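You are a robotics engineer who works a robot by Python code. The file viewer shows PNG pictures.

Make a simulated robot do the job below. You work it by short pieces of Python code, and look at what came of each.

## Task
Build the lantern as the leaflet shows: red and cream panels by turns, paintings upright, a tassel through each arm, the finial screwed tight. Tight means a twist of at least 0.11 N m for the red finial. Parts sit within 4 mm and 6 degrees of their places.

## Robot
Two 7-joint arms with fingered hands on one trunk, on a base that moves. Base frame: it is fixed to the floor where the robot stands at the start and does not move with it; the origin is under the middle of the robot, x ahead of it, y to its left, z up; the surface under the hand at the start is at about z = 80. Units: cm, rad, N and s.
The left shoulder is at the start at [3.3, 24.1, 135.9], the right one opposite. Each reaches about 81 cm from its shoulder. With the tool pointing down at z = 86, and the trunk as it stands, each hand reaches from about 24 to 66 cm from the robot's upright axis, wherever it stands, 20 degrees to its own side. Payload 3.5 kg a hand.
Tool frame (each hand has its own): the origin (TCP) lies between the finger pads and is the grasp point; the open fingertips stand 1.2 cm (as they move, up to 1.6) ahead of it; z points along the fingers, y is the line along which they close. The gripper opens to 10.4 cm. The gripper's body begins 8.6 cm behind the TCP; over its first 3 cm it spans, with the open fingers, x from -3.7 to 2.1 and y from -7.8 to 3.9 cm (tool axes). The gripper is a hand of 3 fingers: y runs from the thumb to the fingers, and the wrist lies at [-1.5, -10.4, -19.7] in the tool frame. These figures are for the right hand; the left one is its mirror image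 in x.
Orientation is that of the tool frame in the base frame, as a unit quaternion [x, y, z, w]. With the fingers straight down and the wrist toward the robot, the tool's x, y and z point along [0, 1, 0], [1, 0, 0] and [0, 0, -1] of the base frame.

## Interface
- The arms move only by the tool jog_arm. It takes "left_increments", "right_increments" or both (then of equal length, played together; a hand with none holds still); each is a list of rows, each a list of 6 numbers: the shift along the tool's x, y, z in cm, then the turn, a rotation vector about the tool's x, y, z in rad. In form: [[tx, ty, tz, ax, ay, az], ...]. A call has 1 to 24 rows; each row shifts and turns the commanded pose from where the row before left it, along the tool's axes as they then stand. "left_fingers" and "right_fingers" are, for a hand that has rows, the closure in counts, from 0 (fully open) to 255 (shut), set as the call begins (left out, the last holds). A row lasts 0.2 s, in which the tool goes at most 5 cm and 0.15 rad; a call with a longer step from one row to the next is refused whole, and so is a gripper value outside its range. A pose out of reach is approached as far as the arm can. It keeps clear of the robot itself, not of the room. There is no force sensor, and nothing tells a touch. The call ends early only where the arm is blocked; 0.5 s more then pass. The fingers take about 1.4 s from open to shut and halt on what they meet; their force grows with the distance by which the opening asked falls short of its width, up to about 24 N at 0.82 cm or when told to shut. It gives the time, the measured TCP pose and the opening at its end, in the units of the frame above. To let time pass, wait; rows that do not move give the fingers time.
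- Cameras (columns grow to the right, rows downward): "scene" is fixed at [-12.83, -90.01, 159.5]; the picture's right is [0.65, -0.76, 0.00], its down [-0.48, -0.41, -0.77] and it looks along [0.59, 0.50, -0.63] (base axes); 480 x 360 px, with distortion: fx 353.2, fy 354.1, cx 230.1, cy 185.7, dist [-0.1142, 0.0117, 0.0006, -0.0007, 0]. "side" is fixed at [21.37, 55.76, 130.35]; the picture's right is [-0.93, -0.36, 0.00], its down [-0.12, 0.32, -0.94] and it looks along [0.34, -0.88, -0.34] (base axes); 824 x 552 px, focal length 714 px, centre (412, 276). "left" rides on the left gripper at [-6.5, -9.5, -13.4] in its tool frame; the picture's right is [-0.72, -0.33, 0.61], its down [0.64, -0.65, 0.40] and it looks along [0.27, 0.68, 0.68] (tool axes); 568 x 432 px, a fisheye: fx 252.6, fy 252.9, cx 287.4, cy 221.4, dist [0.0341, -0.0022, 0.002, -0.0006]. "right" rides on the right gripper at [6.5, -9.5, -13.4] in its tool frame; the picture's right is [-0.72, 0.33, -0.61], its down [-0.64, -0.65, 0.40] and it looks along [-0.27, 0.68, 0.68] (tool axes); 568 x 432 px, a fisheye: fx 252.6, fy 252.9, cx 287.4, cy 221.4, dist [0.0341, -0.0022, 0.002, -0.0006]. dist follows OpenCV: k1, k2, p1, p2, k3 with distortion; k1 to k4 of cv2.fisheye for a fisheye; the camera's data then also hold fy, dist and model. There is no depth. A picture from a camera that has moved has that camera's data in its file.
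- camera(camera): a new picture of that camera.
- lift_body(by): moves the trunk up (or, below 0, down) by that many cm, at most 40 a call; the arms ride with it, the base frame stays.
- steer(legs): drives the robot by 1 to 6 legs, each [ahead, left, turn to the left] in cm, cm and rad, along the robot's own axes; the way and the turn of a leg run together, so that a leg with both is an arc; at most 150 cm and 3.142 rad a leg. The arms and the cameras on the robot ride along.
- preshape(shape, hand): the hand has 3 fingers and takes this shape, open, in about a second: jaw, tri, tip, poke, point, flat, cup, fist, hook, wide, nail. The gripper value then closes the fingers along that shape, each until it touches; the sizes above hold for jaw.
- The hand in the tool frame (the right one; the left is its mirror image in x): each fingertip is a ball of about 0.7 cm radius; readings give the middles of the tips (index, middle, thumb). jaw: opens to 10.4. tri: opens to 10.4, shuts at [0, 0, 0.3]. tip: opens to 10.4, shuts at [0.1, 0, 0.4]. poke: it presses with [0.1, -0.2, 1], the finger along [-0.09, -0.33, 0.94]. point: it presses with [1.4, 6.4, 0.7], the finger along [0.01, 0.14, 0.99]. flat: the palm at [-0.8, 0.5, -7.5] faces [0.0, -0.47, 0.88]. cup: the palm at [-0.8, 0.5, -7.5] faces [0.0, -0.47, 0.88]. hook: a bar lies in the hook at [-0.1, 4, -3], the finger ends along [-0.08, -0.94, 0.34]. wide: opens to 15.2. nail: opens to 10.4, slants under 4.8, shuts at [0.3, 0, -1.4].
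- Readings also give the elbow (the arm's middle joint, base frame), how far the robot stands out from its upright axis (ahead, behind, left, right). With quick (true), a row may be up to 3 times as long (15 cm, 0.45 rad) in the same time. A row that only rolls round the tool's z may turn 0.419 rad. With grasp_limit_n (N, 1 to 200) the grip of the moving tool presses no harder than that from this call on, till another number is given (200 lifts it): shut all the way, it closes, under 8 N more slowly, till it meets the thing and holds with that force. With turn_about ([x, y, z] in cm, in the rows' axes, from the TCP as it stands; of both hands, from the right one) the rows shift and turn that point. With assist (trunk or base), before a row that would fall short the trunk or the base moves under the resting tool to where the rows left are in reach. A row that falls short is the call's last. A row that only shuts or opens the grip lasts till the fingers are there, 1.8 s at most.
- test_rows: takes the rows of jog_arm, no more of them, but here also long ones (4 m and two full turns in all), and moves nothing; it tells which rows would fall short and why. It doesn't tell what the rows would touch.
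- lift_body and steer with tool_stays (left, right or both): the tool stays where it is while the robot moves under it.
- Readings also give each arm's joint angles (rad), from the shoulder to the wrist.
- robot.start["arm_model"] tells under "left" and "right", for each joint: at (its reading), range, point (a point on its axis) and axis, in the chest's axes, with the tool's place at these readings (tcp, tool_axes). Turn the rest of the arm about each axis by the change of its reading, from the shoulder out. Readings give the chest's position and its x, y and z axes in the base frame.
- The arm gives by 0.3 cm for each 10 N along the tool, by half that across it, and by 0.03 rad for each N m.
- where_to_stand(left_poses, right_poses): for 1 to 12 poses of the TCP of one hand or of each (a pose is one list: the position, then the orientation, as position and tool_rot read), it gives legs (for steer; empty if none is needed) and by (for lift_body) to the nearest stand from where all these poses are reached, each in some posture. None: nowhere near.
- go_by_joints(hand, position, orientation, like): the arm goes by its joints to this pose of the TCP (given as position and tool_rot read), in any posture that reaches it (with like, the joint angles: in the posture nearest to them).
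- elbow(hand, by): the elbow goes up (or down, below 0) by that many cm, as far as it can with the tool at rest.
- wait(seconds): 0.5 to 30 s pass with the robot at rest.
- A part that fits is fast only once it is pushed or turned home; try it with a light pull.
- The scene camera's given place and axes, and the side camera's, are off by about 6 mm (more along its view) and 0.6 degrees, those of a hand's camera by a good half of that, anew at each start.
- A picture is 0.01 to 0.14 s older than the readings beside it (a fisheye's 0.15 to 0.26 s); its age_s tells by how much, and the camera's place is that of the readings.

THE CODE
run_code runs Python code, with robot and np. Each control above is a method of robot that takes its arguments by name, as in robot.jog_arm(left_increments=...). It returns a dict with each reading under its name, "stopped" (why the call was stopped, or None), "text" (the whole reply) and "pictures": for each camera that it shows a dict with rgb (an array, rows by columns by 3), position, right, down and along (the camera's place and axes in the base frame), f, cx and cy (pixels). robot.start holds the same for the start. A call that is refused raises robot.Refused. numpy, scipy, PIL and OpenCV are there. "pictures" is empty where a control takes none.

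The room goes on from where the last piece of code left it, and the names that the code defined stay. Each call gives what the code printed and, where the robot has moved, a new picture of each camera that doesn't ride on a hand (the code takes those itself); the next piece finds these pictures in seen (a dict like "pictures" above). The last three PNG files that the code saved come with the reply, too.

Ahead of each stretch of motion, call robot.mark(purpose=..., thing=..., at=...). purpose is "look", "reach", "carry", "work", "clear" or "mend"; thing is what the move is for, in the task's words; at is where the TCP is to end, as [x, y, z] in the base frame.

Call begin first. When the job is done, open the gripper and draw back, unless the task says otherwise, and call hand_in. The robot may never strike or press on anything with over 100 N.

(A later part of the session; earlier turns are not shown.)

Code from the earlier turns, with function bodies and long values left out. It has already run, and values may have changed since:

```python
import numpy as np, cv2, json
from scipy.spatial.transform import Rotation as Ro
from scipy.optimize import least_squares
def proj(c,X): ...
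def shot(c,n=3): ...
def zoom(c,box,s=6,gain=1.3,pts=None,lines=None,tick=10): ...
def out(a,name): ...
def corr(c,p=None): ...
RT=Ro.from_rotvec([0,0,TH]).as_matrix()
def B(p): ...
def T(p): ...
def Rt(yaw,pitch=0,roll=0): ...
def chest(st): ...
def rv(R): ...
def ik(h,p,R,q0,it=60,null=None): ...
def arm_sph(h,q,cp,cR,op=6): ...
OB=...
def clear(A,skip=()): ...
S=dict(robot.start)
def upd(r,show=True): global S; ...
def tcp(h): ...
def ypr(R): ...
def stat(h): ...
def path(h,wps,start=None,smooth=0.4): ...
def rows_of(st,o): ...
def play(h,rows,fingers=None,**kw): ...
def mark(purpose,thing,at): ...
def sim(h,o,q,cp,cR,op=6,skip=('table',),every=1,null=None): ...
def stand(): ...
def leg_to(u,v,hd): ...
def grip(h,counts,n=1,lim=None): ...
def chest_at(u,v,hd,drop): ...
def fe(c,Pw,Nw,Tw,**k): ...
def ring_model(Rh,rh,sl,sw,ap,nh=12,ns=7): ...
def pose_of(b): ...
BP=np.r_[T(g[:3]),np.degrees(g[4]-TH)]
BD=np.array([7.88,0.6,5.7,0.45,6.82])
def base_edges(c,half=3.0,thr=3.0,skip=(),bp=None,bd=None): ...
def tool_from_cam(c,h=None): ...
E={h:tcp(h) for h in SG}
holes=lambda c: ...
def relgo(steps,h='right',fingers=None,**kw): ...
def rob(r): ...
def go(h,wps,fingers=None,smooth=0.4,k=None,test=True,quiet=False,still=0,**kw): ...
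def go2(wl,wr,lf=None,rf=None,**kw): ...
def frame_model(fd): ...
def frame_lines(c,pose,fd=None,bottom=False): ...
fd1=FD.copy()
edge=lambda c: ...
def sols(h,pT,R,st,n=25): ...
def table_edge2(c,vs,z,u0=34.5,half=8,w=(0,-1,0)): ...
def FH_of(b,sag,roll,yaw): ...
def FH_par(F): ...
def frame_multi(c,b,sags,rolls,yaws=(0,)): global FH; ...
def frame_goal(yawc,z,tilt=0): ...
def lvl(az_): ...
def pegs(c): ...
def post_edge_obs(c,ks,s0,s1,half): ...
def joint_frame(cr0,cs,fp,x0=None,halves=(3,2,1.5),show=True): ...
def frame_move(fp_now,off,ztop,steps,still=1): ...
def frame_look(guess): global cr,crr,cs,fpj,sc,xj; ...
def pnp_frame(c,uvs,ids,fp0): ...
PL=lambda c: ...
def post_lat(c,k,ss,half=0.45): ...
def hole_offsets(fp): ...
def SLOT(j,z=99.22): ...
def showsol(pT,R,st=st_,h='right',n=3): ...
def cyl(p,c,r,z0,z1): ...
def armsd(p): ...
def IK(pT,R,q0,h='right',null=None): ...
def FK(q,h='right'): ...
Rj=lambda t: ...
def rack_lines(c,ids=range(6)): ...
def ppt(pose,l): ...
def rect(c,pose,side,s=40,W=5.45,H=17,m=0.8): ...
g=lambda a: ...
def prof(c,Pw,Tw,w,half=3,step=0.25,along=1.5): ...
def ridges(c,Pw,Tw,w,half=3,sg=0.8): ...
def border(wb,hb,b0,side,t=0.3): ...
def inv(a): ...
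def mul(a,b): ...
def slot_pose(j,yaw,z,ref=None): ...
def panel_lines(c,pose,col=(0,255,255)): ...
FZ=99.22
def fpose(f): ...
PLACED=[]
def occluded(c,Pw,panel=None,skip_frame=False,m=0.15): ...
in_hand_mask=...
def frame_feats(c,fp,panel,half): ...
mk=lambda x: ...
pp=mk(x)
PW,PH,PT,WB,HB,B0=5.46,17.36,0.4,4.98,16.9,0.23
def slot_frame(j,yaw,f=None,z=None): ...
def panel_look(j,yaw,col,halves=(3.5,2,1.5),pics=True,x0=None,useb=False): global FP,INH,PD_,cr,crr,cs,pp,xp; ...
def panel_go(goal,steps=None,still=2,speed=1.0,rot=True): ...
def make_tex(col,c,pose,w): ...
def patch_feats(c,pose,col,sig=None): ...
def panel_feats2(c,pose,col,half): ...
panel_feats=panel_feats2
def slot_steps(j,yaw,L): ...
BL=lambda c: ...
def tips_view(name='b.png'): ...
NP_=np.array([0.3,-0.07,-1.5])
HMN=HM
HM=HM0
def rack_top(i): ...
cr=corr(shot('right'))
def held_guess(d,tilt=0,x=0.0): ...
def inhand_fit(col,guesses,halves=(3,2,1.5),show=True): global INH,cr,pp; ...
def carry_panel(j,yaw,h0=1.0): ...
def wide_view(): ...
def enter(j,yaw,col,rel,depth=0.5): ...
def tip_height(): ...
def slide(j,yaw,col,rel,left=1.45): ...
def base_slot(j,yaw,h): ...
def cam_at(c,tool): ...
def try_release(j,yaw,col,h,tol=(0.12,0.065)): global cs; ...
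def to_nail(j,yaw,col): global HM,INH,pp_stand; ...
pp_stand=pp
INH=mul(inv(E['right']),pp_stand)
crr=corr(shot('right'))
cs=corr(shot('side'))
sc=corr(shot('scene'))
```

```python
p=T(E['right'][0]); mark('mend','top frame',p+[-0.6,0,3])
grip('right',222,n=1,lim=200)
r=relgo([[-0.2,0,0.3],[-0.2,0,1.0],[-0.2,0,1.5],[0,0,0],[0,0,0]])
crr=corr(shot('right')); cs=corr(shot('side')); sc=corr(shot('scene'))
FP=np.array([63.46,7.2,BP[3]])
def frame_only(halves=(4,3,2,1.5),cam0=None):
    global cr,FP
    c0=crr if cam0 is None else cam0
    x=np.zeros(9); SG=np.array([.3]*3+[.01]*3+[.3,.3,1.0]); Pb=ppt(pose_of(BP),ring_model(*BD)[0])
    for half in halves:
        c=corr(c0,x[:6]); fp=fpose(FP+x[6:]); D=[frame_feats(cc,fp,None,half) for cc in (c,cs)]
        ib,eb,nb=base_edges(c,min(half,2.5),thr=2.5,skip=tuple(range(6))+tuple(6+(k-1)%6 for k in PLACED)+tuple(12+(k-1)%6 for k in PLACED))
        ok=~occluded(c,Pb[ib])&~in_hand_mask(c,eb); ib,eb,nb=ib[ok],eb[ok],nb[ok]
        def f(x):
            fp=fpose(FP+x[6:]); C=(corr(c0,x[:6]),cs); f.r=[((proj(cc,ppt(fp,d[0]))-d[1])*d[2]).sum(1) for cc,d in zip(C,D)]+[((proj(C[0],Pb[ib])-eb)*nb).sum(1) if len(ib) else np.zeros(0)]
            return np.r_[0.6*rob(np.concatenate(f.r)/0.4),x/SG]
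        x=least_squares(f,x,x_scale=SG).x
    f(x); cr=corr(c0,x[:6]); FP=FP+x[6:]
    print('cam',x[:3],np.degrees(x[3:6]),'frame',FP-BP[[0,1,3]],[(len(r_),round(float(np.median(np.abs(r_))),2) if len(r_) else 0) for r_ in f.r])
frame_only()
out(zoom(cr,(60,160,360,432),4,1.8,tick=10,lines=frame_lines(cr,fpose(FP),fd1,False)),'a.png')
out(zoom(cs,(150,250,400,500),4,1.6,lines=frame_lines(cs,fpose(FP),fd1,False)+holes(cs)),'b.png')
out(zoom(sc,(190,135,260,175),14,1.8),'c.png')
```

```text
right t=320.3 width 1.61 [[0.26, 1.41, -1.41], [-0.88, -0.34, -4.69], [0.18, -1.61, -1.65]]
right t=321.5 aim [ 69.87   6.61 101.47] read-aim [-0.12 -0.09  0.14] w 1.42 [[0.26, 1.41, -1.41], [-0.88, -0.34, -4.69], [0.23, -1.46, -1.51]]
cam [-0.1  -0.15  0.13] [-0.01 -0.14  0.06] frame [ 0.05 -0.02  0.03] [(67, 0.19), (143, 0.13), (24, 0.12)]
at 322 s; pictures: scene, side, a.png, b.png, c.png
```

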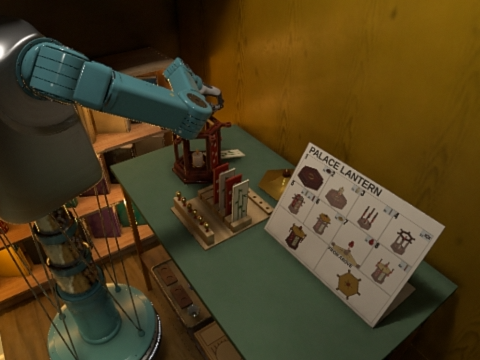

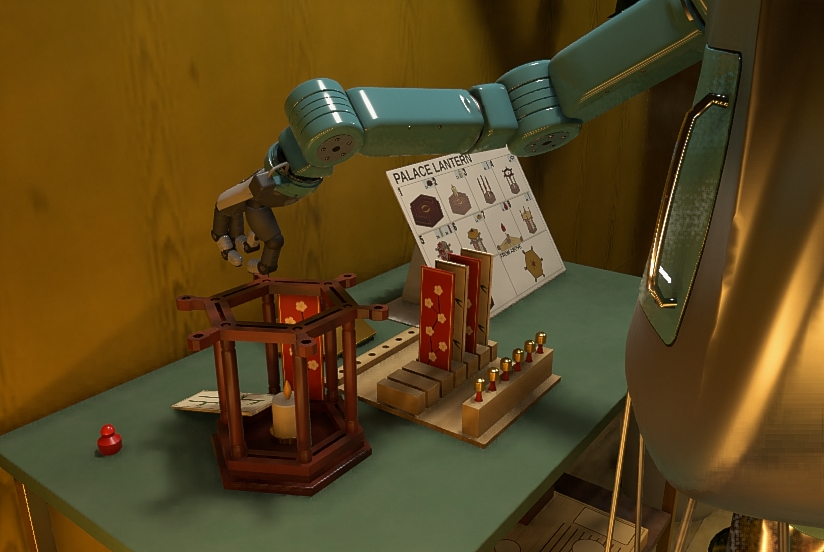

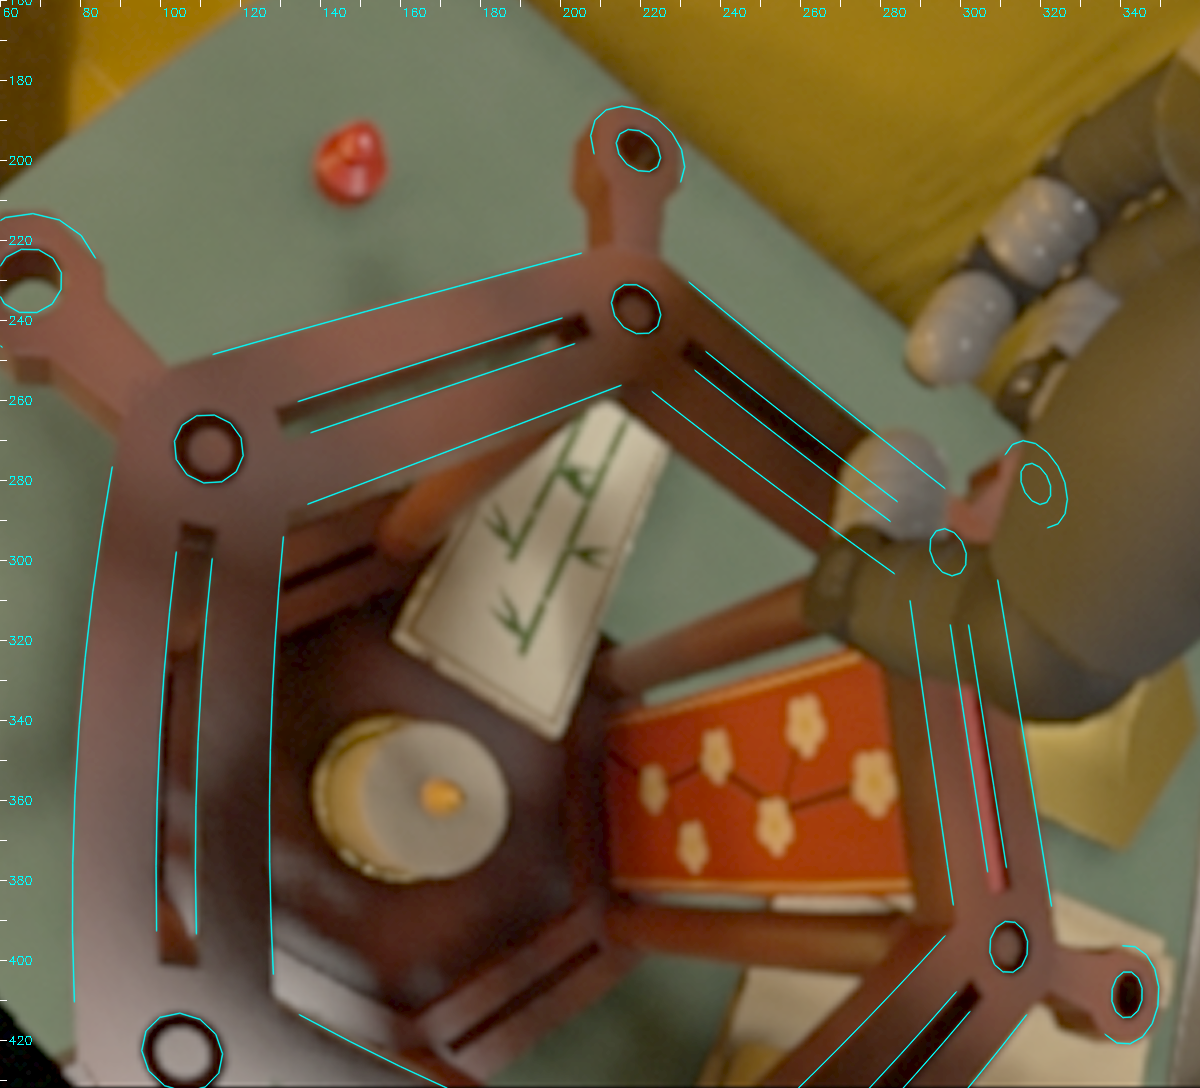

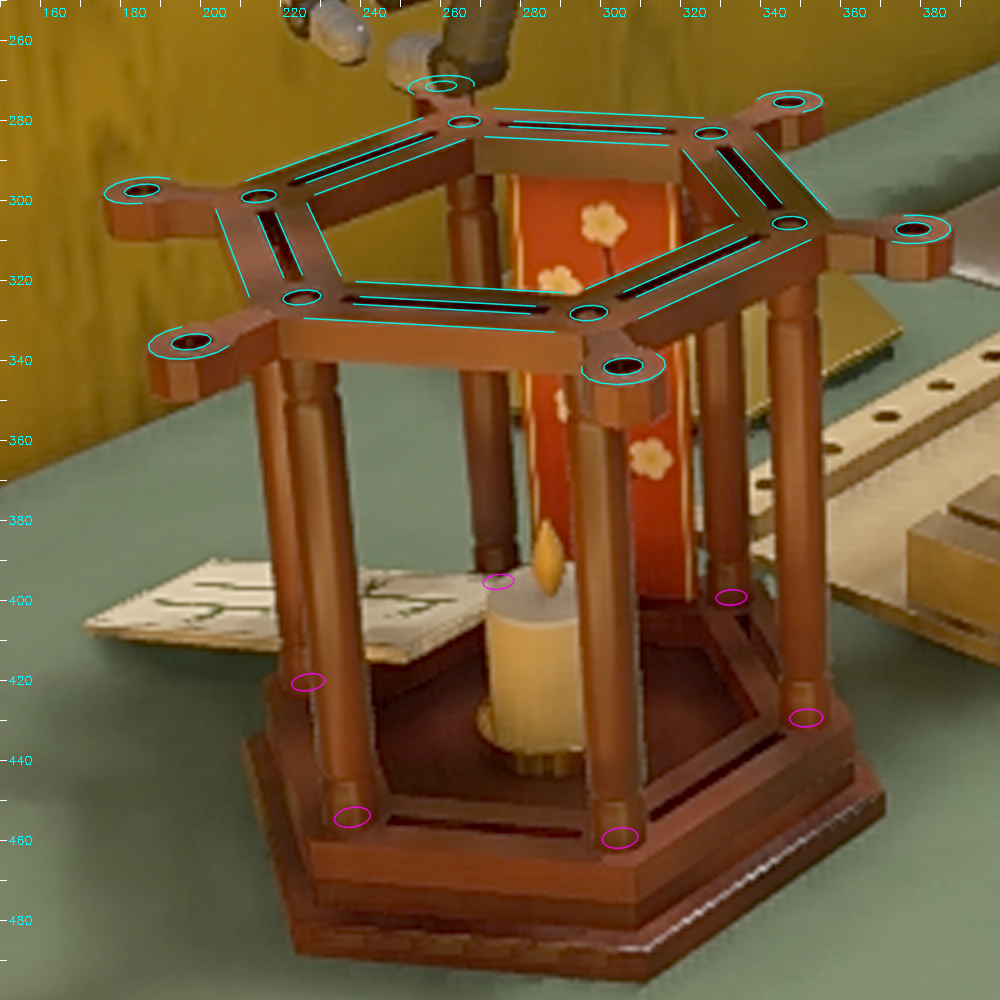

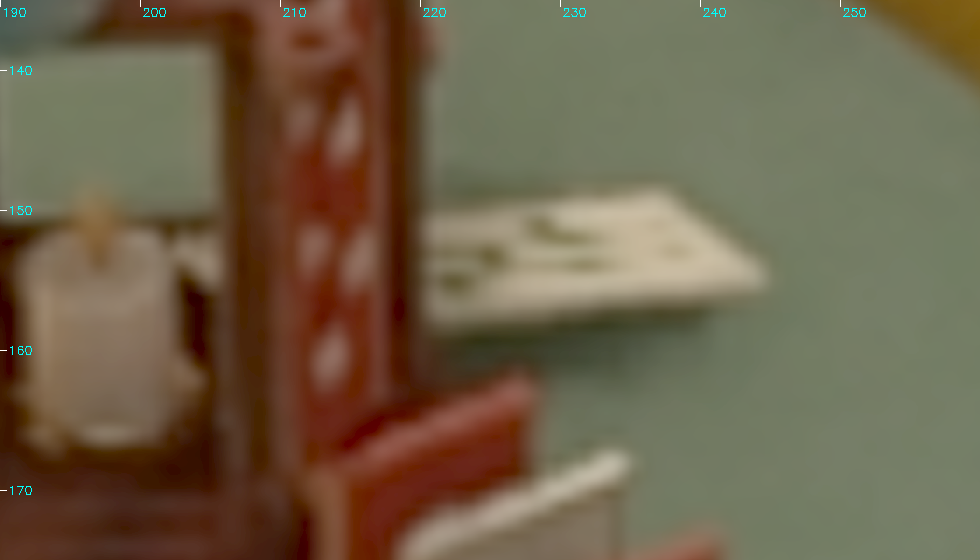

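```python
R_=RT@np.c_[[0,-1,0],[0,0,1],[-1,0,0]].astype(float)
mk=lambda x:(B(x[:3]),Ro.from_rotvec(x[3:]).as_matrix()@R_)
w_,t_2=PW/2,PT/2
obs=[(cs,[-w_,t_2,0],(170.5,406.3)),(cs,[w_,t_2,0],(202.5,390.3)),(cs,[-w_,t_2,PH],(252,411.8)),(cr,[-w_,t_2,PH],(158.5,318.5)),(cr,[w_,t_2,PH],(198.8,345)),(sc,[-w_,t_2,0],(237.3,148.7)),(sc,[w_,t_2,0],(244.8,154.3))]
so=least_squares(lambda x:np.concatenate([proj(c,ppt(mk(x),p_))[0]-uv for c,p_,uv in obs]),[85,7.2,80,0,0,0]); FALL=mk(so.x); print(so.fun)
x=np.zeros(6); mk2=lambda x:(FALL[0]+x[:3],Ro.from_rotvec(x[3:]).as_matrix()@FALL[1])
for half in (2,1.5):
    DP=[panel_feats(c,mk2(x),'cream',half) for c in (cr,cs)]
    f=lambda x:np.r_[0.6*rob(np.concatenate([((proj(c,ppt(mk2(x),d[0]))-d[1])*d[2]).sum(1) for c,d in zip((cr,cs),DP)])/0.35),np.concatenate([proj(c,ppt(mk2(x),p_))[0]-uv for c,p_,uv in obs])/0.8]
    x=least_squares(f,x).x
FALL=mk2(x); print([len(d[0]) for d in DP],x)
print('foot',T(FALL[0]),'top',T(ppt(FALL,[0,0,PH])),'axes',T(FALL[1].T))
# left tool: z into the panel, -x toward its top, y along -v
def fall_grip(s,h=0.0):
    Rg=np.c_[-FALL[1][:,2],FALL[1][:,0],-FALL[1][:,1]]
    return T(ppt(FALL,[0,0.25+h,s])[0]),Rg
pg_,Rg=fall_grip(7.5); print(pg_,ypr(Rg),np.linalg.det(Rg))
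for st in [(9.4,1.7,0,22),(9.4,1.7,-15,22),(9.4,1.7,-25,15),(9.4,1.7,-25,22),(9.4,5,-30,22),(9.4,1.7,-25,30),(9.4,1.7,-35,20)]:
    s_=sols('left',pg_,Rg,st); cp,cR=chest_at(*st); print(st,len(s_))
    for m,q,e,b in s_[:3]:
        A=arm_sph('left',q,cp,cR,7); c=clear(A,('table',)); k=min(c,key=lambda k:c[k][0]); print('   m %.2f'%m,q,'elb',e,k,c[k])
```

```text
[-0.04 -0.11  0.13  0.07 -0.6  -0.03  0.02  0.78  0.03 -0.34 -0.25 -0.18  0.22  0.23]
[52, 3] [ 0.1  -0.1   0.    0.01 -0.01 -0.  ]
foot [83.68  7.21 79.74] top [[67.01  7.1  84.55]] axes [[ 0.   -1.   -0.01]
 [ 0.28 -0.01  0.96]
 [-0.96 -0.01  0.28]]
[76.55  7.16 82.06] [-89.83  -0.73 -16.11] 1.0
(9.4, 1.7, 0, 22) 0
(9.4, 1.7, -15, 22) 0
(9.4, 1.7, -25, 15) 0
(9.4, 1.7, -25, 22) 16
   m 0.43 [ 1.47  0.6  -1.39  0.47  2.14 -1.45 -1.29] elb [ 56.57  22.5  106.68] arms (0.5, 13)
   m 0.42 [ 1.35  0.55 -0.82  0.46 -1.51  1.57  1.88] elb [ 56.13  21.8  104.87] arms (-0.7, 16)
   m 0.40 [ 1.33  0.53 -0.67  0.46  1.5  -1.6  -1.26] elb [ 56.01  21.52 104.42] arms (-1.3, 16)
(9.4, 5, -30, 22) 15
   m 0.67 [ 1.57  0.77 -1.75  0.71 -0.7   1.28  1.9 ] elb [ 58.21  26.47 108.68] arms (0.5, 13)
   m 0.67 [ 1.59  0.77 -1.81  0.71 -0.66  1.27  1.89] elb [ 58.27  26.36 108.99] arms (0.5, 13)
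   m 0.53 [ 1.28  0.72 -0.91  0.71 -1.36  1.48  2.03] elb [ 57.08  26.14 103.98] arms (0.5, 13)
(9.4, 1.7, -25, 30) 18
   m 0.69 [ 1.87  0.84 -1.87  0.94 -0.69  1.32  2.02] elb [ 58.19  28.35 105.66] arms (0.5, 13)
   m 0.64 [ 1.78  0.86 -1.69  0.94 -0.82  1.36  2.07] elb [ 58.07  28.62 104.27] arms (0.5, 13)
   m 0.49 [ 1.53  0.83 -1.15  0.94  1.97 -1.52 -0.97] elb [ 57.7   28.35 100.2 ] arms (0.5, 13)
(9.4, 1.7, -35, 20) 15
   m 0.69 [ 1.55  0.96 -1.87  0.78 -0.58  1.23  1.79] elb [ 58.53  24.89 111.01] arms (0.5, 13)
   m 0.69 [ 1.55  0.96 -1.88  0.78 -0.57  1.23  1.79] elb [ 58.54  24.87 111.03] arms (0.5, 13)
   m 0.66 [ 1.28  0.96 -1.26  0.78 -1.    1.35  1.91] elb [ 57.6   25.53 107.68] arms (0.5, 13)
at 322 s; pictures: none, as the robot has not moved
```

```python
OB['panels']=lambda p:np.linalg.norm(np.maximum(np.abs(p-[57.9,-22,88.6])-[2.8,5.3,8.9],0),axis=1)
stat('left'); stat('right'); print(stand())
def Rhs(az,dn=0):
    z=np.array([np.cos(np.radians(az))*np.cos(np.radians(dn)),np.sin(np.radians(az))*np.cos(np.radians(dn)),-np.sin(np.radians(dn))]); x=np.array([0,0,-1.]); x-=z*(x@z); x/=np.linalg.norm(x); return RT@np.c_[x,np.cross(z,x),z]
now=(*stand(),0)
for nm,p,R,st in [('ready now',[48,30,108],Rt(-60,15,-10),now),('ready low',[48,30,108],Rt(-60,15,-10),(9.4,3,-30,22)),('shake',[52,10,108],Rhs(-45),(9.4,1.7,15,0)),('shake',[50,18,106],Rhs(-40),(9.4,1.7,15,0)),('shake',[54,8,110],Rhs(-31),(9.4,1.7,20,0)),('shake',[48,2,104],Rhs(-45),(9.4,1.7,20,0))]:
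    print(nm,p); showsol(p,R,st,'left',2)
for p,yaw in (([52,10,118],135),([50,18,116],140),([54,8,120],149),([54,8,120],-31),([48,2,114],135),([48,2,114],-45)):
    print('right',p,yaw); showsol(p,Rt(yaw),(9.4,1.7,20,0),'right',1)
```

```text
left t=321.5 T [21.2  36.15 77.42] ypr [14.55 14.79  0.21] w 3.9 q [-0.65  0.3  -0.07  1.68  0.11 -0.06  0.12] elb [-14.85  27.87 111.96]
right t=321.5 T [ 69.75   6.51 101.61] ypr [-1.22  5.73 -0.01] w 1.42 q [ 0.97  0.42 -1.13  1.47  0.27 -1.43  1.31] elb [ 46.11 -20.51 120.14]
[ 9.4   1.7  20.34]
ready now [48, 30, 108]
   m 0.82 [ 1.46  0.79 -1.75  1.46 -0.69  0.86  1.96] elb [ 18.68  51.52 132.04] body 44
   m 0.78 [ 0.99  0.72 -1.    1.46 -1.23  1.17  2.22] elb [ 17.05  49.45 123.11] body 42
   m 0.83 [ 0.97  0.71 -0.97  1.46  1.9  -1.18 -0.92] elb [ 17.02  49.3  122.81] body 42
   m 0.75 [ 0.89  0.66 -0.83  1.46  1.8  -1.26 -0.89] elb [ 17.02  48.21 120.97] body 41
ready low [48, 30, 108]
   m 0.25 [-0.82  0.77  1.87  2.18 -0.83  1.68  2.75] elb [ 25.38  48.08 103.78] body 42
   m 0.00 [2.61 0.29 1.35 2.18 0.94 2.01 0.26] elb [ 49.99  20.48 135.18] body 38
   m 0.31 [-0.84  0.77  1.88  2.18  2.32 -1.67 -0.4 ] elb [ 25.07  48.14 104.07] body 41
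   m 0.10 [ 1.98  2.46 -1.21  2.18  2.45 -1.47 -0.6 ] elb [ 20.63  48.58 109.91] body 41
shake [52, 10, 108]
   m 0.59 [ 1.    0.42 -1.97  1.86  2.26  1.33  0.39] elb [ 25.59  41.26 118.62] body 21
   m 0.01 [-0.21 -0.13 -0.4   1.86 -2.85  0.12 -2.07] elb [  2.84  19.53 106.46] body 12
   m 0.39 [-0.15 -0.01 -0.51  1.86 -0.74 -0.15  2.2 ] elb [  3.5   23.27 105.85] body 15
   m 0.37 [-0.17 -0.03 -0.49  1.86 -0.6  -0.14  2.04] elb [  3.33  22.54 105.93] body 14
shake [50, 18, 106]
   m 0.61 [ 0.01  0.45 -0.78  1.9   1.82  0.52  0.05] elb [  4.4   37.05 107.88] body 23
   m 0.47 [-0.24  0.07 -0.35  1.9   2.34  0.06 -0.8 ] elb [  0.37  25.39 106.19] body 18
   m 0.45 [-0.25  0.05 -0.33  1.9  -0.39 -0.04  1.91] elb [  0.31  24.7  106.22] body 17
   m 0.45 [-0.25  0.05 -0.33  1.9  -0.36 -0.04  1.88] elb [  0.31  24.66 106.22] body 17
shake [54, 8, 110]
   m 0.57 [ 0.45  0.17 -1.32  1.72  2.06  1.1  -0.1 ] elb [ 15.39  31.94 108.6 ] body 18
   m 0.31 [ 1.21  0.03 -2.17  1.72 -0.48 -1.7  -2.65] elb [ 30.23  33.23 122.79] body 19
   m 0.00 [ 0.83  0.18 -1.74  1.72 -0.83 -1.43 -3.  ] elb [ 23.01  35.15 114.39] body 19
shake [48, 2, 104]
   m 0.61 [ 0.55  0.21 -1.67  1.65  1.99  1.11  0.19] elb [ 16.55  33.67 109.59] body 14
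   m 0.36 [-0.15 -0.04 -0.81  1.65  1.34  0.31  0.08] elb [  1.9   21.11 106.01] body 9
   m 0.33 [ 1.01  0.03 -2.23  1.65 -0.76 -1.54 -2.64] elb [ 27.14  32.19 117.49] body 14
   m 0.18 [ 0.79  0.16 -1.95  1.65 -0.98 -1.33 -2.82] elb [ 21.97  34.05 113.07] body 14
right [52, 10, 118] 135
   m 0.67 [ 1.57  0.53 -1.46  1.5  -1.04  1.34  2.06] elb [ 50.71 -22.44 135.3 ] body 40
   m 0.61 [ 1.5   0.52 -1.35  1.5   2.02 -1.4  -1.05] elb [ 50.65 -22.22 133.67] body 40
right [50, 18, 116] 140
   m 0.18 [ 2.06  0.06 -2.39  1.27 -0.05  1.01  1.46] elb [ 46.82  -9.96 147.3 ] body 33
   m 0.60 [ 1.68  0.25 -1.69  1.27  2.27 -1.22 -1.22] elb [ 50.23 -14.08 137.62] body 37
right [54, 8, 120] 149
   m 0.61 [ 1.86  0.45 -1.87  1.32 -0.65  1.4   1.61] elb [ 50.16 -20.44 142.22] body 40
   m 0.46 [ 1.65  0.47 -1.51  1.32  2.22 -1.54 -1.39] elb [ 50.79 -20.78 137.23] body 40
right [54, 8, 120] -31
   m 0.37 [ 2.11  0.21 -2.    1.83  1.55 -1.64  2.4 ] elb [ 47.02 -14.03 149.43] body 31
right [48, 2, 114] 135
   m 0.65 [ 1.34  0.81 -1.3   1.87 -1.18  1.34  2.13] elb [ 48.25 -30.9  130.7 ] body 34
   m 0.65 [ 1.5   0.83 -1.5   1.87  2.05 -1.23 -1.06] elb [ 48.54 -31.16 133.64] body 34
right [48, 2, 114] -45
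   m 0.00 [ 1.72  0.34 -1.76  2.09 -1.73  2.01 -0.29] elb [ 50.55 -16.92 138.79] body 26
   m 0.00 [ 1.72  0.34 -1.76  2.09  1.41 -2.01  2.85] elb [ 50.55 -16.92 138.8 ] body 26
at 322 s; pictures: none, as the robot has not moved
```

```python
E['left']=tcp('left'); E['right']=tool_from_cam(cr)
RL=Rt(-65,12,-12)
wl=[([24,37,92],Rt(0,22,-3),4.6),([38,35,104],Rt(-30,20,-8),4.6),([56,30,106],RL,4.6)]
wr=[([67,3,106],Rt(10,6),3),([54,-12,112],Rt(45,15),3)]
cp,cR=chest(S)
for h,w in (('left',wl),('right',wr)):
    st,o=path(h,w,start=E[h]); print(h,len(o),robot.test_rows(**{h+'_increments':rows_of(st,o)})['text'][:120])
    q=sim(h,o,np.array(S[h+'_joint angles']),cp,cR,op=7,every=3,skip=())
print(q); cp2,cR2=chest_at(9.4,1.7,20.3,22)
print(ik('right',cR2.T@(B([54,-12,90])-cp2),cR2.T@Rt(45,15),q))
```

```text
left 15 every row is in reach
left fingertips at the last pose, as now bent (base frame): [[61.7, 11.9, 106.4], [63.4, 12.2, 106
0 [21.43 36.22 78.61] e0.00 [-0.67  0.33 -0.07  1.73  0.12 -0.08  0.13] elb z 112.4 table (11.7, 6)
3 [24.   36.81 90.17] e0.01 [-0.8   0.72 -0.05  2.1   0.28 -0.14  0.25] elb z 118.6 shelf (11.0, 17)
6 [32.27 35.82 99.09] e0.00 [-0.18  1.32 -0.53  2.18  0.69 -0.15  0.32] elb z 126.6 shelf (7.2, 0)
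9 [ 42.11  33.86 104.46] e0.01 [ 0.87  1.12 -1.2   1.86  1.91 -0.57 -0.73] elb z 126.3 shelf (9.0, 0)
12 [ 52.59  30.95 105.62] e0.00 [ 1.14  0.58 -1.19  1.14  2.03 -1.14 -1.06] elb z 124.8 shelf (11.4, 0)
14 [ 56.  30. 106.] e0.00 [ 1.25  0.32 -1.21  0.69  2.05 -1.35 -1.26] elb z 126.5 arms (10.0, 8)
right 12 every row is in reach
right fingertips at the last pose, as now bent (base frame): [[49.6, -24.7, 113.8], [48.0, -27.0, 
0 [ 69.59   6.2  101.99] e0.00 [ 0.97  0.44 -1.13  1.5   0.28 -1.42  1.29] elb z 120.0 lantern (1.3, 12)
3 [ 65.96   1.81 106.37] e0.00 [ 0.94  0.71 -1.08  1.88  0.41 -1.39  1.15] elb z 121.8 lantern (5.6, 12)
6 [ 60.8   -4.16 108.86] e0.00 [ 0.83  1.08 -1.03  2.22  0.51 -1.16  1.05] elb z 125.4 arms (9.1, 12)
9 [ 55.62 -10.13 111.25] e0.00 [ 0.72  1.52 -1.01  2.42  0.61 -0.71  0.94] elb z 133.7 arms (12.5, 7)
11 [ 54. -12. 112.] e0.00 [ 0.7   1.66 -1.04  2.45  0.63 -0.52  0.9 ] elb z 137.0 panels (13.1, 12)
[ 0.7   1.66 -1.04  2.45  0.63 -0.52  0.9 ]
(array([ 0.78,  1.86, -1.1 ,  2.51,  0.3 , -0.45,  1.21]), np.float64(5.32488085643621))
at 322 s; pictures: scene, side
```

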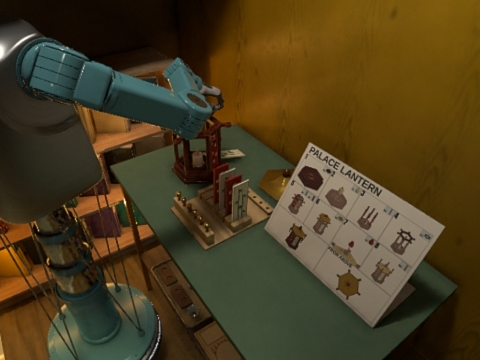

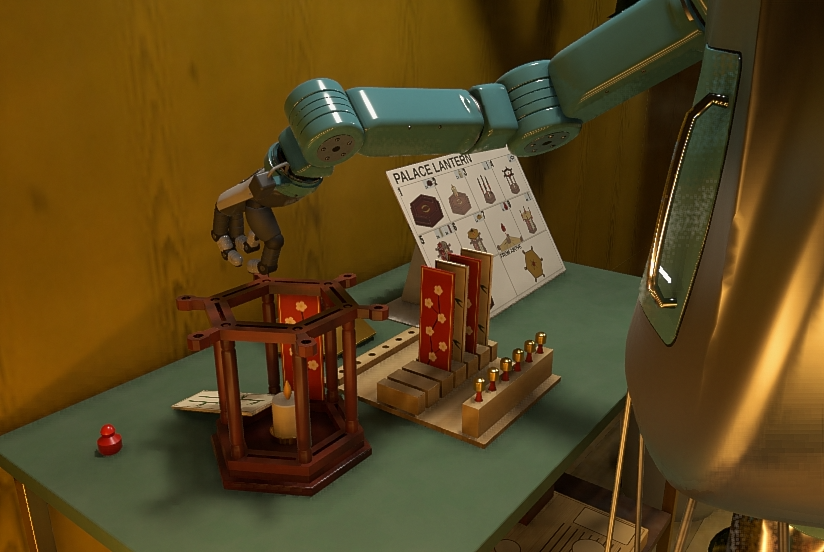

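```python
wl=[([24,36.5,92],Rt(0,22,-3),4.6),([38,33,104],Rt(-30,20,-8),4.6),([52,27,106],RL,4.6)]
wr=[([68,4,107],Rt(15,6),3),([60,-4,116],Rt(75,5),3)]
Q={}
for h,w in (('left',wl),('right',wr)):
    st,o=path(h,w,start=E[h]); print(h,len(o),robot.test_rows(**{h+'_increments':rows_of(st,o)})['text'][:40])
    Q[h]=sim(h,o,np.array(S[h+'_joint angles']),cp,cR,op=7,every=30,skip=())
print(ik('right',cR2.T@(B([60,-4,94])-cp2),cR2.T@Rt(75,5),Q['right']))
def ikst(h,pT,R,st,q,op=7):
    cp,cR=chest_at(*st); q,e=ik(h,cR.T@(B(pT)-cp),cR.T@R,q,it=100); A=arm_sph(h,q,cp,cR,op); c=clear(A,('table',)); k=min(c,key=lambda k:c[k][0]); print(st,np.round(pT,1),'e%.2f'%e,q,'elb',T(A[14,:3]),k,c[k]); return q
q=Q['left']
for hd in (10,0,-10,-20,-30): q=ikst('left',[52,27,106],RL,(9.4,2.5,hd,0),q)
RH=Rt(-80,10,-8)
for p in ([62,21,105.5],[72,14,105]): q=ikst('left',p,RH,(9.4,3,-30,0),q)
for d in (8,16,24): q=ikst('left',[72,14,105],RH,(9.4,3,-30,d),q)
pg_,Rg=fall_grip(6.5); nrm=T(FALL[1][:,1])
for p,R in ((pg_+[3,1,21],Rt(-87,3,-13)),(pg_+[3,0,12],Rg),(pg_+nrm*4,Rg),(pg_,Rg)): q=ikst('left',p,R,(9.4,3,-30,24),q)
```

```text
left 15 every row is in reach
left fingertips at
0 [21.43 36.18 78.61] e0.00 [-0.67  0.33 -0.07  1.73  0.12 -0.08  0.13] elb z 112.4 table (11.6, 6)
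14 [ 52.  27. 106.] e0.00 [ 1.12  0.48 -1.12  1.15  1.93 -1.25 -1.03] elb z 123.8 arms (10.5, 7)
right 13 every row is in reach
right fingertips a
0 [ 69.7    6.31 102.12] e0.00 [ 0.97  0.44 -1.12  1.5   0.28 -1.41  1.28] elb z 120.1 lantern (1.4, 12)
12 [ 60.  -4. 116.] e0.00 [ 1.1   1.12 -0.98  1.93  1.58 -1.05 -0.25] elb z 129.9 arms (15.9, 12)
(array([ 1.15,  1.25, -0.9 ,  2.15,  1.56, -1.01, -0.15]), np.float64(2.208132584389165e-05))
(9.4, 2.5, 10, 0) [ 52  27 106] e0.00 [ 1.    0.8  -1.07  1.44  1.95 -1.12 -0.92] elb [ 24.13  49.6  123.97] arms (10.5, 7)
(9.4, 2.5, 0, 0) [ 52  27 106] e0.00 [ 0.84  1.09 -0.99  1.64  2.03 -0.99 -0.9 ] elb [ 25.18  52.21 125.98] arms (10.5, 7)
(9.4, 2.5, -10, 0) [ 52  27 106] e0.00 [ 0.62  1.41 -0.93  1.8   2.23 -0.8  -1.01] elb [ 27.02  53.67 130.96] arms (10.5, 7)
(9.4, 2.5, -20, 0) [ 52  27 106] e0.00 [ 0.47  1.75 -1.05  1.92  2.75 -0.59 -1.45] elb [ 30.97  52.31 139.05] arms (10.5, 7)
(9.4, 2.5, -30, 0) [ 52  27 106] e0.01 [ 0.98  1.97 -1.68  1.99  2.86 -0.6  -1.62] elb [ 31.95  50.59 141.04] arms (10.5, 7)
(9.4, 3, -30, 0) [ 62.   21.  105.5] e0.01 [ 0.86  1.57 -1.26  1.64  2.49 -0.82 -1.32] elb [ 41.47  47.08 134.67] lantern (5.7, 8)
(9.4, 3, -30, 0) [ 72  14 105] e0.00 [ 1.    1.14 -1.12  1.14  2.22 -1.05 -1.18] elb [ 48.53  38.52 128.36] lantern (5.3, 8)
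(9.4, 3, -30, 8) [ 72  14 105] e0.00 [ 1.15  1.28 -1.08  1.35  2.19 -1.12 -0.99] elb [ 48.77  40.6  123.61] lantern (5.3, 8)
(9.4, 3, -30, 16) [ 72  14 105] e0.00 [ 1.33  1.36 -1.01  1.46  2.16 -1.26 -0.82] elb [ 49.4   41.15 117.82] lantern (5.3, 8)
(9.4, 3, -30, 24) [ 72  14 105] e0.00 [ 1.52  1.37 -0.9   1.48  2.13 -1.45 -0.66] elb [ 51.08  40.31 111.28] lantern (5.3, 8)
(9.4, 3, -30, 24) [ 80.5   8.2 102.8] e0.00 [ 1.8   0.76 -1.    0.55  1.81 -1.79 -1.  ] elb [ 59.1   23.95 113.8 ] arms (5.6, 12)
(9.4, 3, -30, 24) [80.5  7.2 93.8] e0.01 [ 1.71  0.62 -1.05  0.31  1.78 -1.75 -1.2 ] elb [ 59.53  19.78 111.27] wall (4.3, 0)
(9.4, 3, -30, 24) [78.6  7.1 85.6] e0.00 [ 1.44  0.76 -1.    0.65  1.84 -1.58 -1.12] elb [ 58.44  24.38 105.31] arms (1.3, 13)
(9.4, 3, -30, 24) [77.5  7.2 81.8] e0.01 [ 1.34  0.78 -0.99  0.72  1.86 -1.5  -1.13] elb [ 57.73  25.4  103.27] arms (0.9, 13)
at 322 s; pictures: scene, side
```

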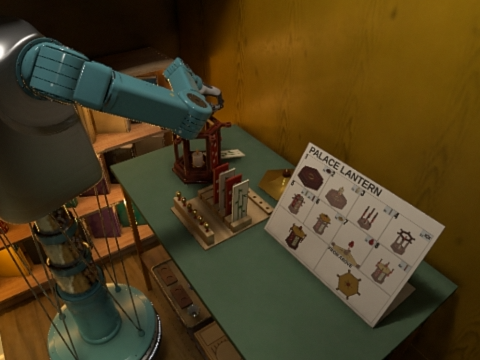

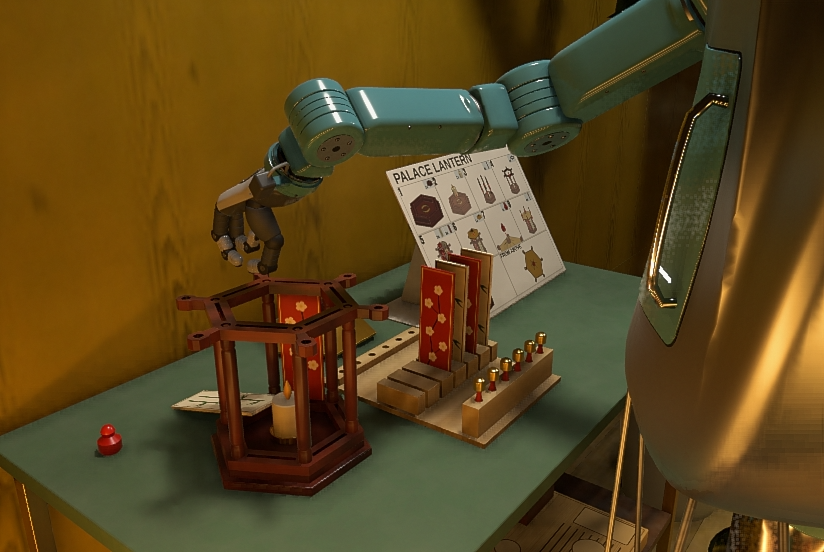

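```python
mark('mend','cream panel',[77.5,7.2,81.8])
wl=[([24,36.5,92],Rt(0,22,-3),4.6),([38,32,104],Rt(-30,20,-8),4.6),([54,25,106],RL,4.6)]
r=go2(wl,wr,lf=int(255*(1-7.2/10.36)))
leg=leg_to(9.3,5,-36); print(leg)
r=upd(robot.steer(legs=[leg],tool_stays='left')); print(stand()); stat('left'); stat('right')
```

```text
left t=325.0 T [ 53.83  25.13 105.94] ypr [-64.85  12.23 -12.22] w 7.02 q [ 1.05  0.35 -0.92  1.05  1.74 -1.34 -1.01] elb [ 24.99  41.96 121.69]
right t=325.0 T [ 59.85  -4.05 116.25] ypr [74.85  4.98  0.03] w 1.42 q [ 1.08  1.12 -0.95  1.94  1.58 -1.06 -0.24] elb [ 43.02 -38.93 130.02]
[-0.5726062800890801, 3.3965880522028264, -0.9833725892651137]
[  8.82   3.85 -12.77]
left t=330.1 T [ 53.91  25.3  106.03] ypr [-64.98  12.38 -11.99] w 7.02 q [ 0.37  1.32 -0.59  1.8   2.06 -0.84 -0.87] elb [ 28.84  53.41 127.89]
right t=330.1 T [ 47.89 -28.79 116.25] ypr [41.75  4.93  0.07] w 1.42 q [ 1.09  1.12 -0.95  1.94  1.58 -1.06 -0.24] elb [ 14.61 -49.31 129.67]
at 330 s; pictures: scene, side
```

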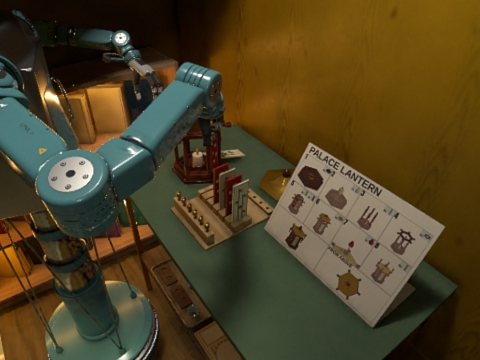

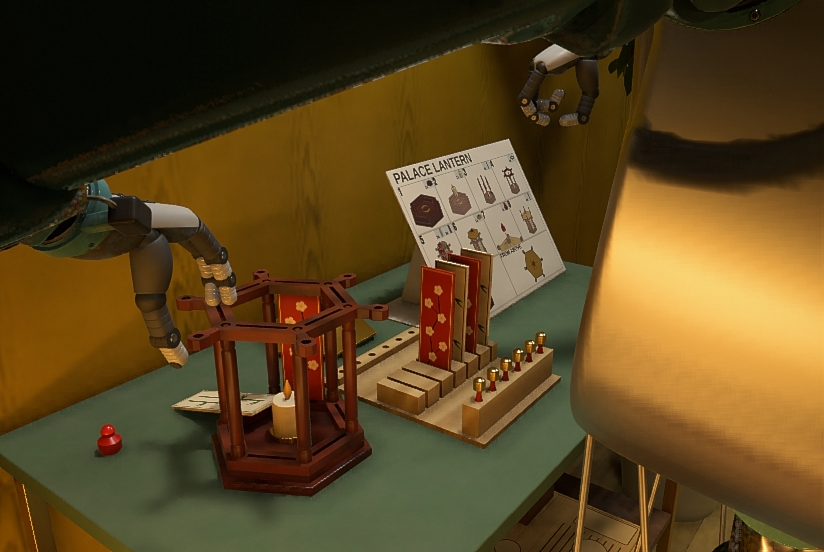

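```python
print(r['text'][:700]); print(r['text'][-500:])
```

```text
clock: 330.1
left_position: [58.6, 10.59, 106.03]
left_tool_rot: [0.986, 0.076, -0.094, 0.116]
left_gripper_width: 7.02
left_shape: jaw
left_fingertips: [[-0.62, 4.29, 0.39], [1.13, 4.25, 0.34], [0.0, -4.4, 0.31]]
left_joint angles: [0.374, 1.316, -0.593, 1.801, 2.065, -0.84, -0.867]
left_elbow: [41.6, 44.2, 127.89]
right_position: [38.88, -40.14, 116.25]
right_tool_rot: [0.523, 0.851, 0.037, 0.022]
right_gripper_width: 1.42
right_shape: nail
right_fingertips: [[0.26, 1.41, -1.41], [-0.83, -0.29, -4.7], [0.23, -1.46, -1.51]]
right_joint angles: [1.086, 1.122, -0.955, 1.943, 1.576, -1.061, -0.237]
right_elbow: [1.44, -51.41, 129.67]
trunk travel left (down, up): [-45.4, 30.0]
robot x, y, head
ipper_width: 1.42
right_shape: nail
right_fingertips: [[0.26, 1.41, -1.41], [-0.83, -0.29, -4.7], [0.23, -1.46, -1.51]]
right_joint angles: [1.086, 1.122, -0.955, 1.943, 1.576, -1.061, -0.237]
right_elbow: [1.44, -51.41, 129.67]
trunk travel left (down, up): [-45.4, 30.0]
robot x, y, heading: [9.51, 1.45, -0.483]
stands out: [49.4, 24.0, 59.6, 57.5]
chest position: [10.72, 0.67, 136.03]
chest axes: [[0.8859, -0.4624, -0.0376], [0.4627, 0.8865, -0.0004], [0.0335, -0.017, 0.9993]]
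cut short: leg 1
at 330 s; pictures: none, as the robot has not moved
```

```python
r=upd(robot.steer(legs=[leg_to(9.3,5,-36)])); print(stand(),r['text'][-60:]); stat('left')
E['left']=tcp('left'); E['right']=tcp('right')
RH=Rt(-85,6,-6)
r=go('left',[([75,11,105],RH,3.5)])
r=upd(robot.lift_body(by=-22,tool_stays='left')); print(r['text'][-260:]); stat('left'); stat('right')
```

```text
[  9.3    5.17 -35.81] .0376], [0.7751, 0.6319, -0.0002], [0.0239, -0.029, 0.9993]]
left t=331.9 T [ 59.15   6.78 105.88] ypr [-88.32  12.42 -11.93] w 7.02 q [ 0.38  1.31 -0.59  1.8   2.06 -0.84 -0.87] elb [ 47.15  42.67 128.27]
left t=333.8 aim [ 75.  11. 105.] read-aim [-0.15 -0.    0.19] [-0.08  0.16  0.08] w 7.02 q [ 0.8   1.02 -0.63  1.07  1.84 -1.26 -1.09] elb [ 51.68  34.48 124.72]
104.99]
trunk travel left (down, up): [-23.4, 52.0]
robot x, y, heading: [10.32, 2.6, -0.885]
stands out: [55.8, 24.0, 60.7, 58.8]
chest position: [14.43, -2.93, 113.73]
chest axes: [[0.6202, -0.7615, -0.1882], [0.7754, 0.6315, 0.0], [0.1189, -0.1459, 0.9821]]
left t=337.6 T [ 74.81  11.11 105.18] ypr [-84.9    6.06  -6.17] w 7.02 q [ 1.25  1.24 -0.52  1.4   1.89 -1.61 -0.66] elb [ 56.11  35.68 110.2 ]
right t=337.6 T [ 32.3  -40.3   94.34] ypr [18.47  5.03  0.01] w 1.42 q [ 0.89  1.17 -0.56  2.17  1.51 -1.16 -0.14] elb [ -5.24 -47.54 104.99]
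at 338 s; pictures: scene, side
```

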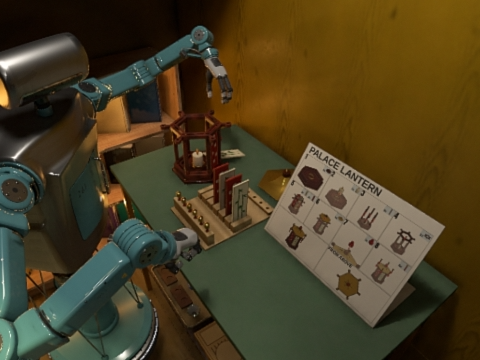

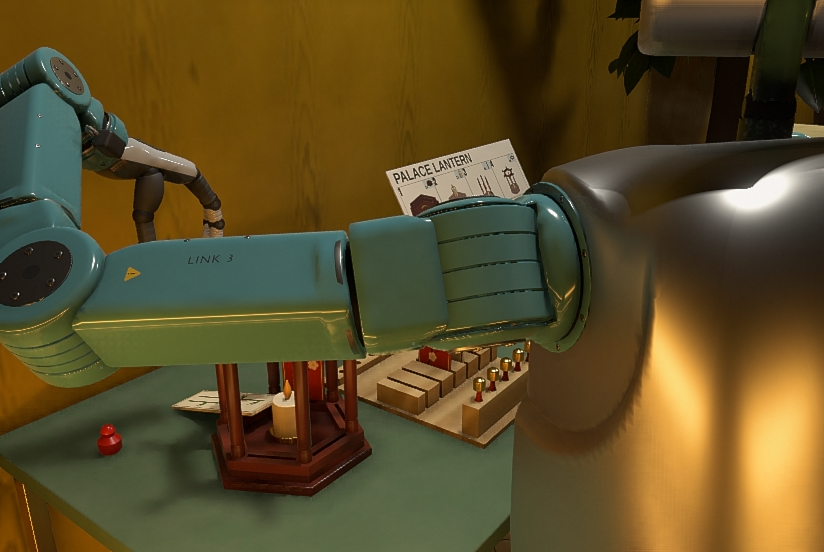

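```python
E['left']=tcp('left'); E['right']=tcp('right')
pg_,Rg=fall_grip(6.3); nrm=T(FALL[1][:,1])
w=[([79.5,8.5,100],Rt(-89,1,-11),3),(pg_+nrm*7,Rg,2.5)]
st,o=path('left',w+[(pg_,Rg,2)],start=E['left']); cp,cR=chest(S)
print(robot.test_rows(left_increments=rows_of(st,o))['text'][:60])
q=sim('left',o,np.array(S['left_joint angles']),cp,cR,op=7,every=2)
r=go('left',w,still=2)
def armclear(h,op=7):
    cp,cR=chest(S); A=arm_sph(h,np.array(S[h+'_joint angles']),cp,cR,op); return clear(A,())
print(armclear('left'))
cl=corr(shot('left')); cs=corr(shot('side')); sc=corr(shot('scene'))
out(zoom(cl,(0,0,568,432),2,1.6,tick=20,lines=panel_lines(cl,FALL)+frame_lines(cl,fpose(FP),fd1,False)),'a.png')
```

```text
every row is in reach
left fingertips at the last pose, as n
0 [ 75.31  10.83 104.63] e0.00 [ 1.27  1.22 -0.53  1.35  1.88 -1.63 -0.67] elb z 110.0 arms (4.2, 12)
2 [ 78.3    9.15 101.16] e0.00 [ 1.39  1.03 -0.62  1.08  1.75 -1.73 -0.81] elb z 109.4 arms (3.0, 12)
4 [79.54  8.08 96.59] e0.00 [ 1.39  0.94 -0.67  0.9   1.69 -1.72 -0.93] elb z 108.6 arms (4.2, 11)
6 [79.6   7.49 91.76] e0.00 [ 1.34  0.89 -0.69  0.8   1.68 -1.68 -1.  ] elb z 107.0 arms (4.1, 14)
8 [79.27  7.12 87.31] e0.00 [ 1.28  0.84 -0.7   0.73  1.68 -1.63 -1.07] elb z 105.4 arms (2.4, 15)
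10 [78.23  7.15 83.55] e0.00 [ 1.18  0.85 -0.69  0.78  1.7  -1.56 -1.09] elb z 103.5 arms (0.9, 13)
12 [77.7   7.17 81.72] e0.00 [ 1.13  0.85 -0.68  0.79  1.71 -1.53 -1.1 ] elb z 102.6 arms (1.0, 13)
left t=340.1 aim [79.64  7.09 88.45] read-aim [ 0.24 -0.02  0.06] [ 0.27 -0.57 -0.13] w 7.02 q [ 1.32  0.82 -0.68  0.68  1.63 -1.66 -1.08] elb [ 59.31  23.92 106.08]
{'leaf': (33.1, 5), 'wall': (5.1, 0), 'table': (7.0, 8), 'panels': (25.7, 6), 'roof': (12.2, 6), 'shelf': (24.8, 14), 'tassels': (30.6, 24), 'lantern': (4.0, 14), 'arms': (2.4, 14)}
at 340 s; pictures: scene, side, a.png
```

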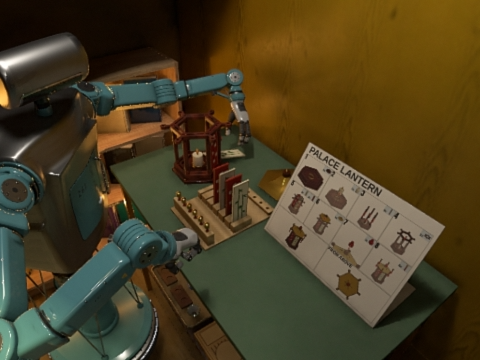

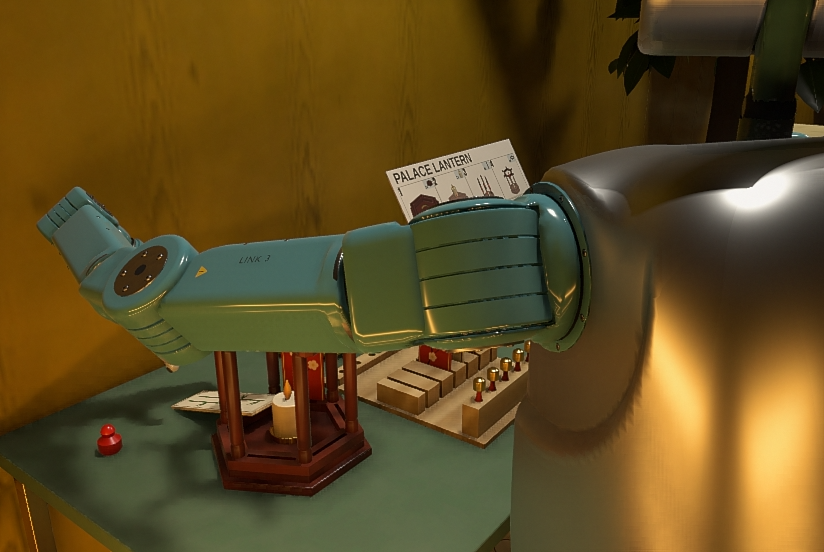

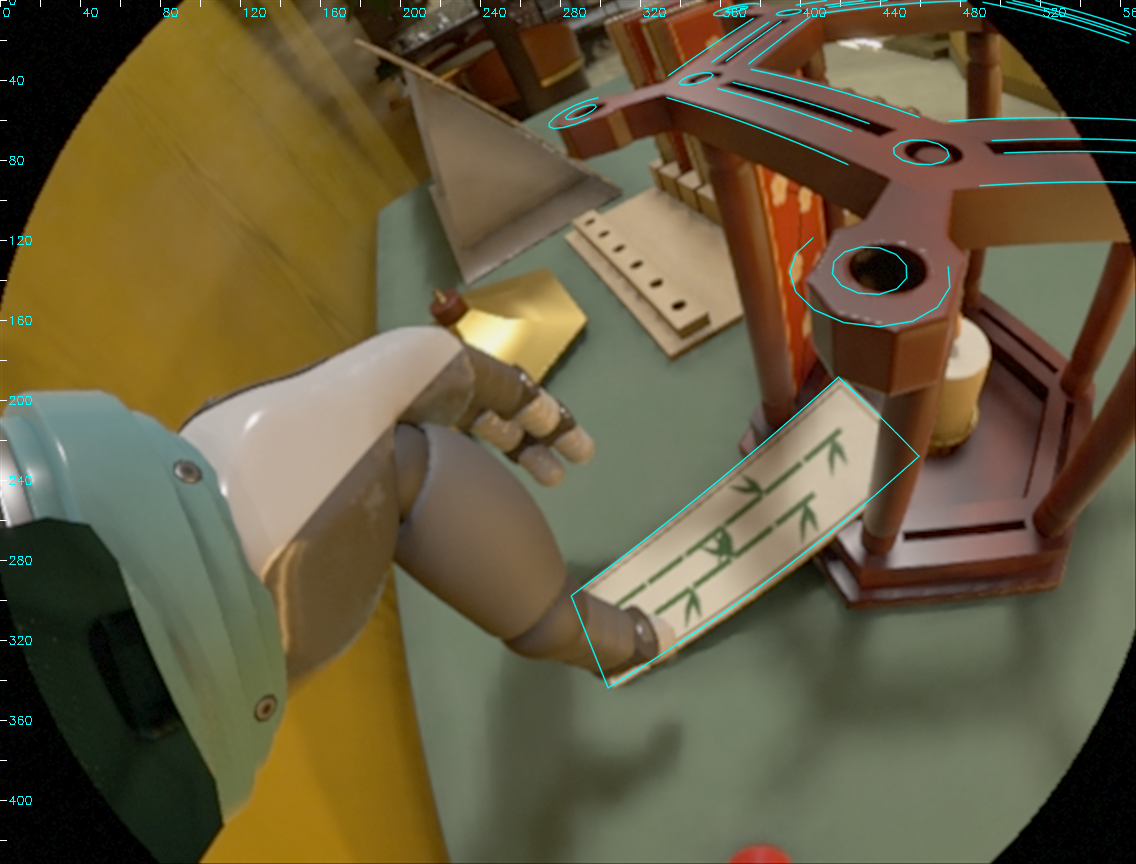

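```python
r=upd(robot.elbow(hand='left',by=4)); stat('left'); print(armclear('left'))
cl0=corr(shot('left'))
HML=np.zeros((432,568),np.uint8); cv2.fillPoly(HML,[np.array([[0,150],[230,155],[300,210],[300,235],[280,250],[290,290],[342,310],[342,335],[250,335],[130,432],[0,432]],np.int32)],1)
def in_hand_mask(c,uv):
    if c['name'] not in('right','left'): return np.zeros(len(uv),bool)
    M=HM if c['name']=='right' else HML
    q=np.round(uv).astype(int); return M[np.clip(q[:,1],0,431),np.clip(q[:,0],0,567)]>0
def left_fit(cl0,halves=(10,6,3,2,1.5),x=None):
    x=np.zeros(12) if x is None else x; SGx=np.array([.4]*3+[.012]*3+[.1]*3+[.008]*3); Pb=ppt(pose_of(BP),ring_model(*BD)[0]); fp=fpose(FP)
    pan=lambda x:(FALL[0]+x[6:9],Ro.from_rotvec(x[9:]).as_matrix()@FALL[1])
    Pm,Nm,Tm,I=frame_model(fd1); Pw=ppt(fp,Pm)
    for half in halves:
        c=corr(cl0,x[:6]); dp=panel_feats(c,pan(x),'cream',min(half,2.5))
        e,n,b=fe(c,Pw,Nm@fp[1].T,Tm@fp[1].T,half=half,w=(1,0,0)); okf=(b>5)&(I>=6)&(I<24)&((I<12)|(I>=18))&(np.linalg.norm(Pw-c['position'],axis=1)<22)&(e[:,1]>20)
        ib,eb,nb=base_edges(c,min(half,2.5),thr=2.5,skip=tuple(range(6))+(6+4,12+4,6+5,12+5)); ok=~occluded(c,Pb[ib]); ib,eb,nb=ib[ok],eb[ok],nb[ok]
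        def f(x):
            c=corr(cl0,x[:6]); f.r=[((proj(c,ppt(pan(x),dp[0]))-dp[1])*dp[2]).sum(1),((proj(c,Pw[okf])-e[okf])*n[okf]).sum(1),((proj(c,Pb[ib])-eb)*nb).sum(1)]
            return np.r_[0.6*rob(np.r_[f.r[0]/0.35,f.r[1]/max(0.6,half/3),f.r[2]/0.4]),x/SGx]
        x=least_squares(f,x,x_scale=SGx).x
    f(x); print([(len(r_),round(float(np.median(np.abs(r_))),2)) for r_ in f.r],x[:3],np.degrees(x[3:6]),T(x[6:9]),np.degrees(x[9:]))
    return corr(cl0,x[:6]),pan(x)
cl,FALL2=left_fit(cl0); tv=tool_from_cam(cl); print('vision-read',T(tv[0]-tcp('left')[0]),np.degrees(T(rv(tv[1]@tcp('left')[1].T))),'foot',T(FALL2[0]))
out(zoom(cl,(240,20,560,360),3,1.6,tick=20,lines=panel_lines(cl,FALL2)+frame_lines(cl,fpose(FP),fd1,False)),'a.png')
```

```text
left t=341.4 T [79.92  7.04 88.49] ypr [-89.85  -1.01 -15.54] w 7.02 q [ 1.57  0.9  -1.43  0.67  2.19 -1.47 -1.16] elb [ 59.89  24.98 110.25]
{'leaf': (33.1, 5), 'wall': (5.1, 0), 'table': (7.0, 8), 'panels': (25.7, 6), 'roof': (12.2, 6), 'shelf': (23.8, 14), 'tassels': (32.3, 7), 'lantern': (5.9, 13), 'arms': (3.4, 13)}
[(56, 0.05), (47, 0.17), (31, 0.13)] [-0.23  0.06  0.06] [ 0.03  0.   -0.03] [-0.02 -0.02 -0.01] [-0.01 -0.15 -0.09]
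vision-read [ 0.21 -0.11 -0.12] [-0.21  0.12 -0.  ] foot [83.66  7.19 79.73]
at 341 s; pictures: scene, side, a.png
```

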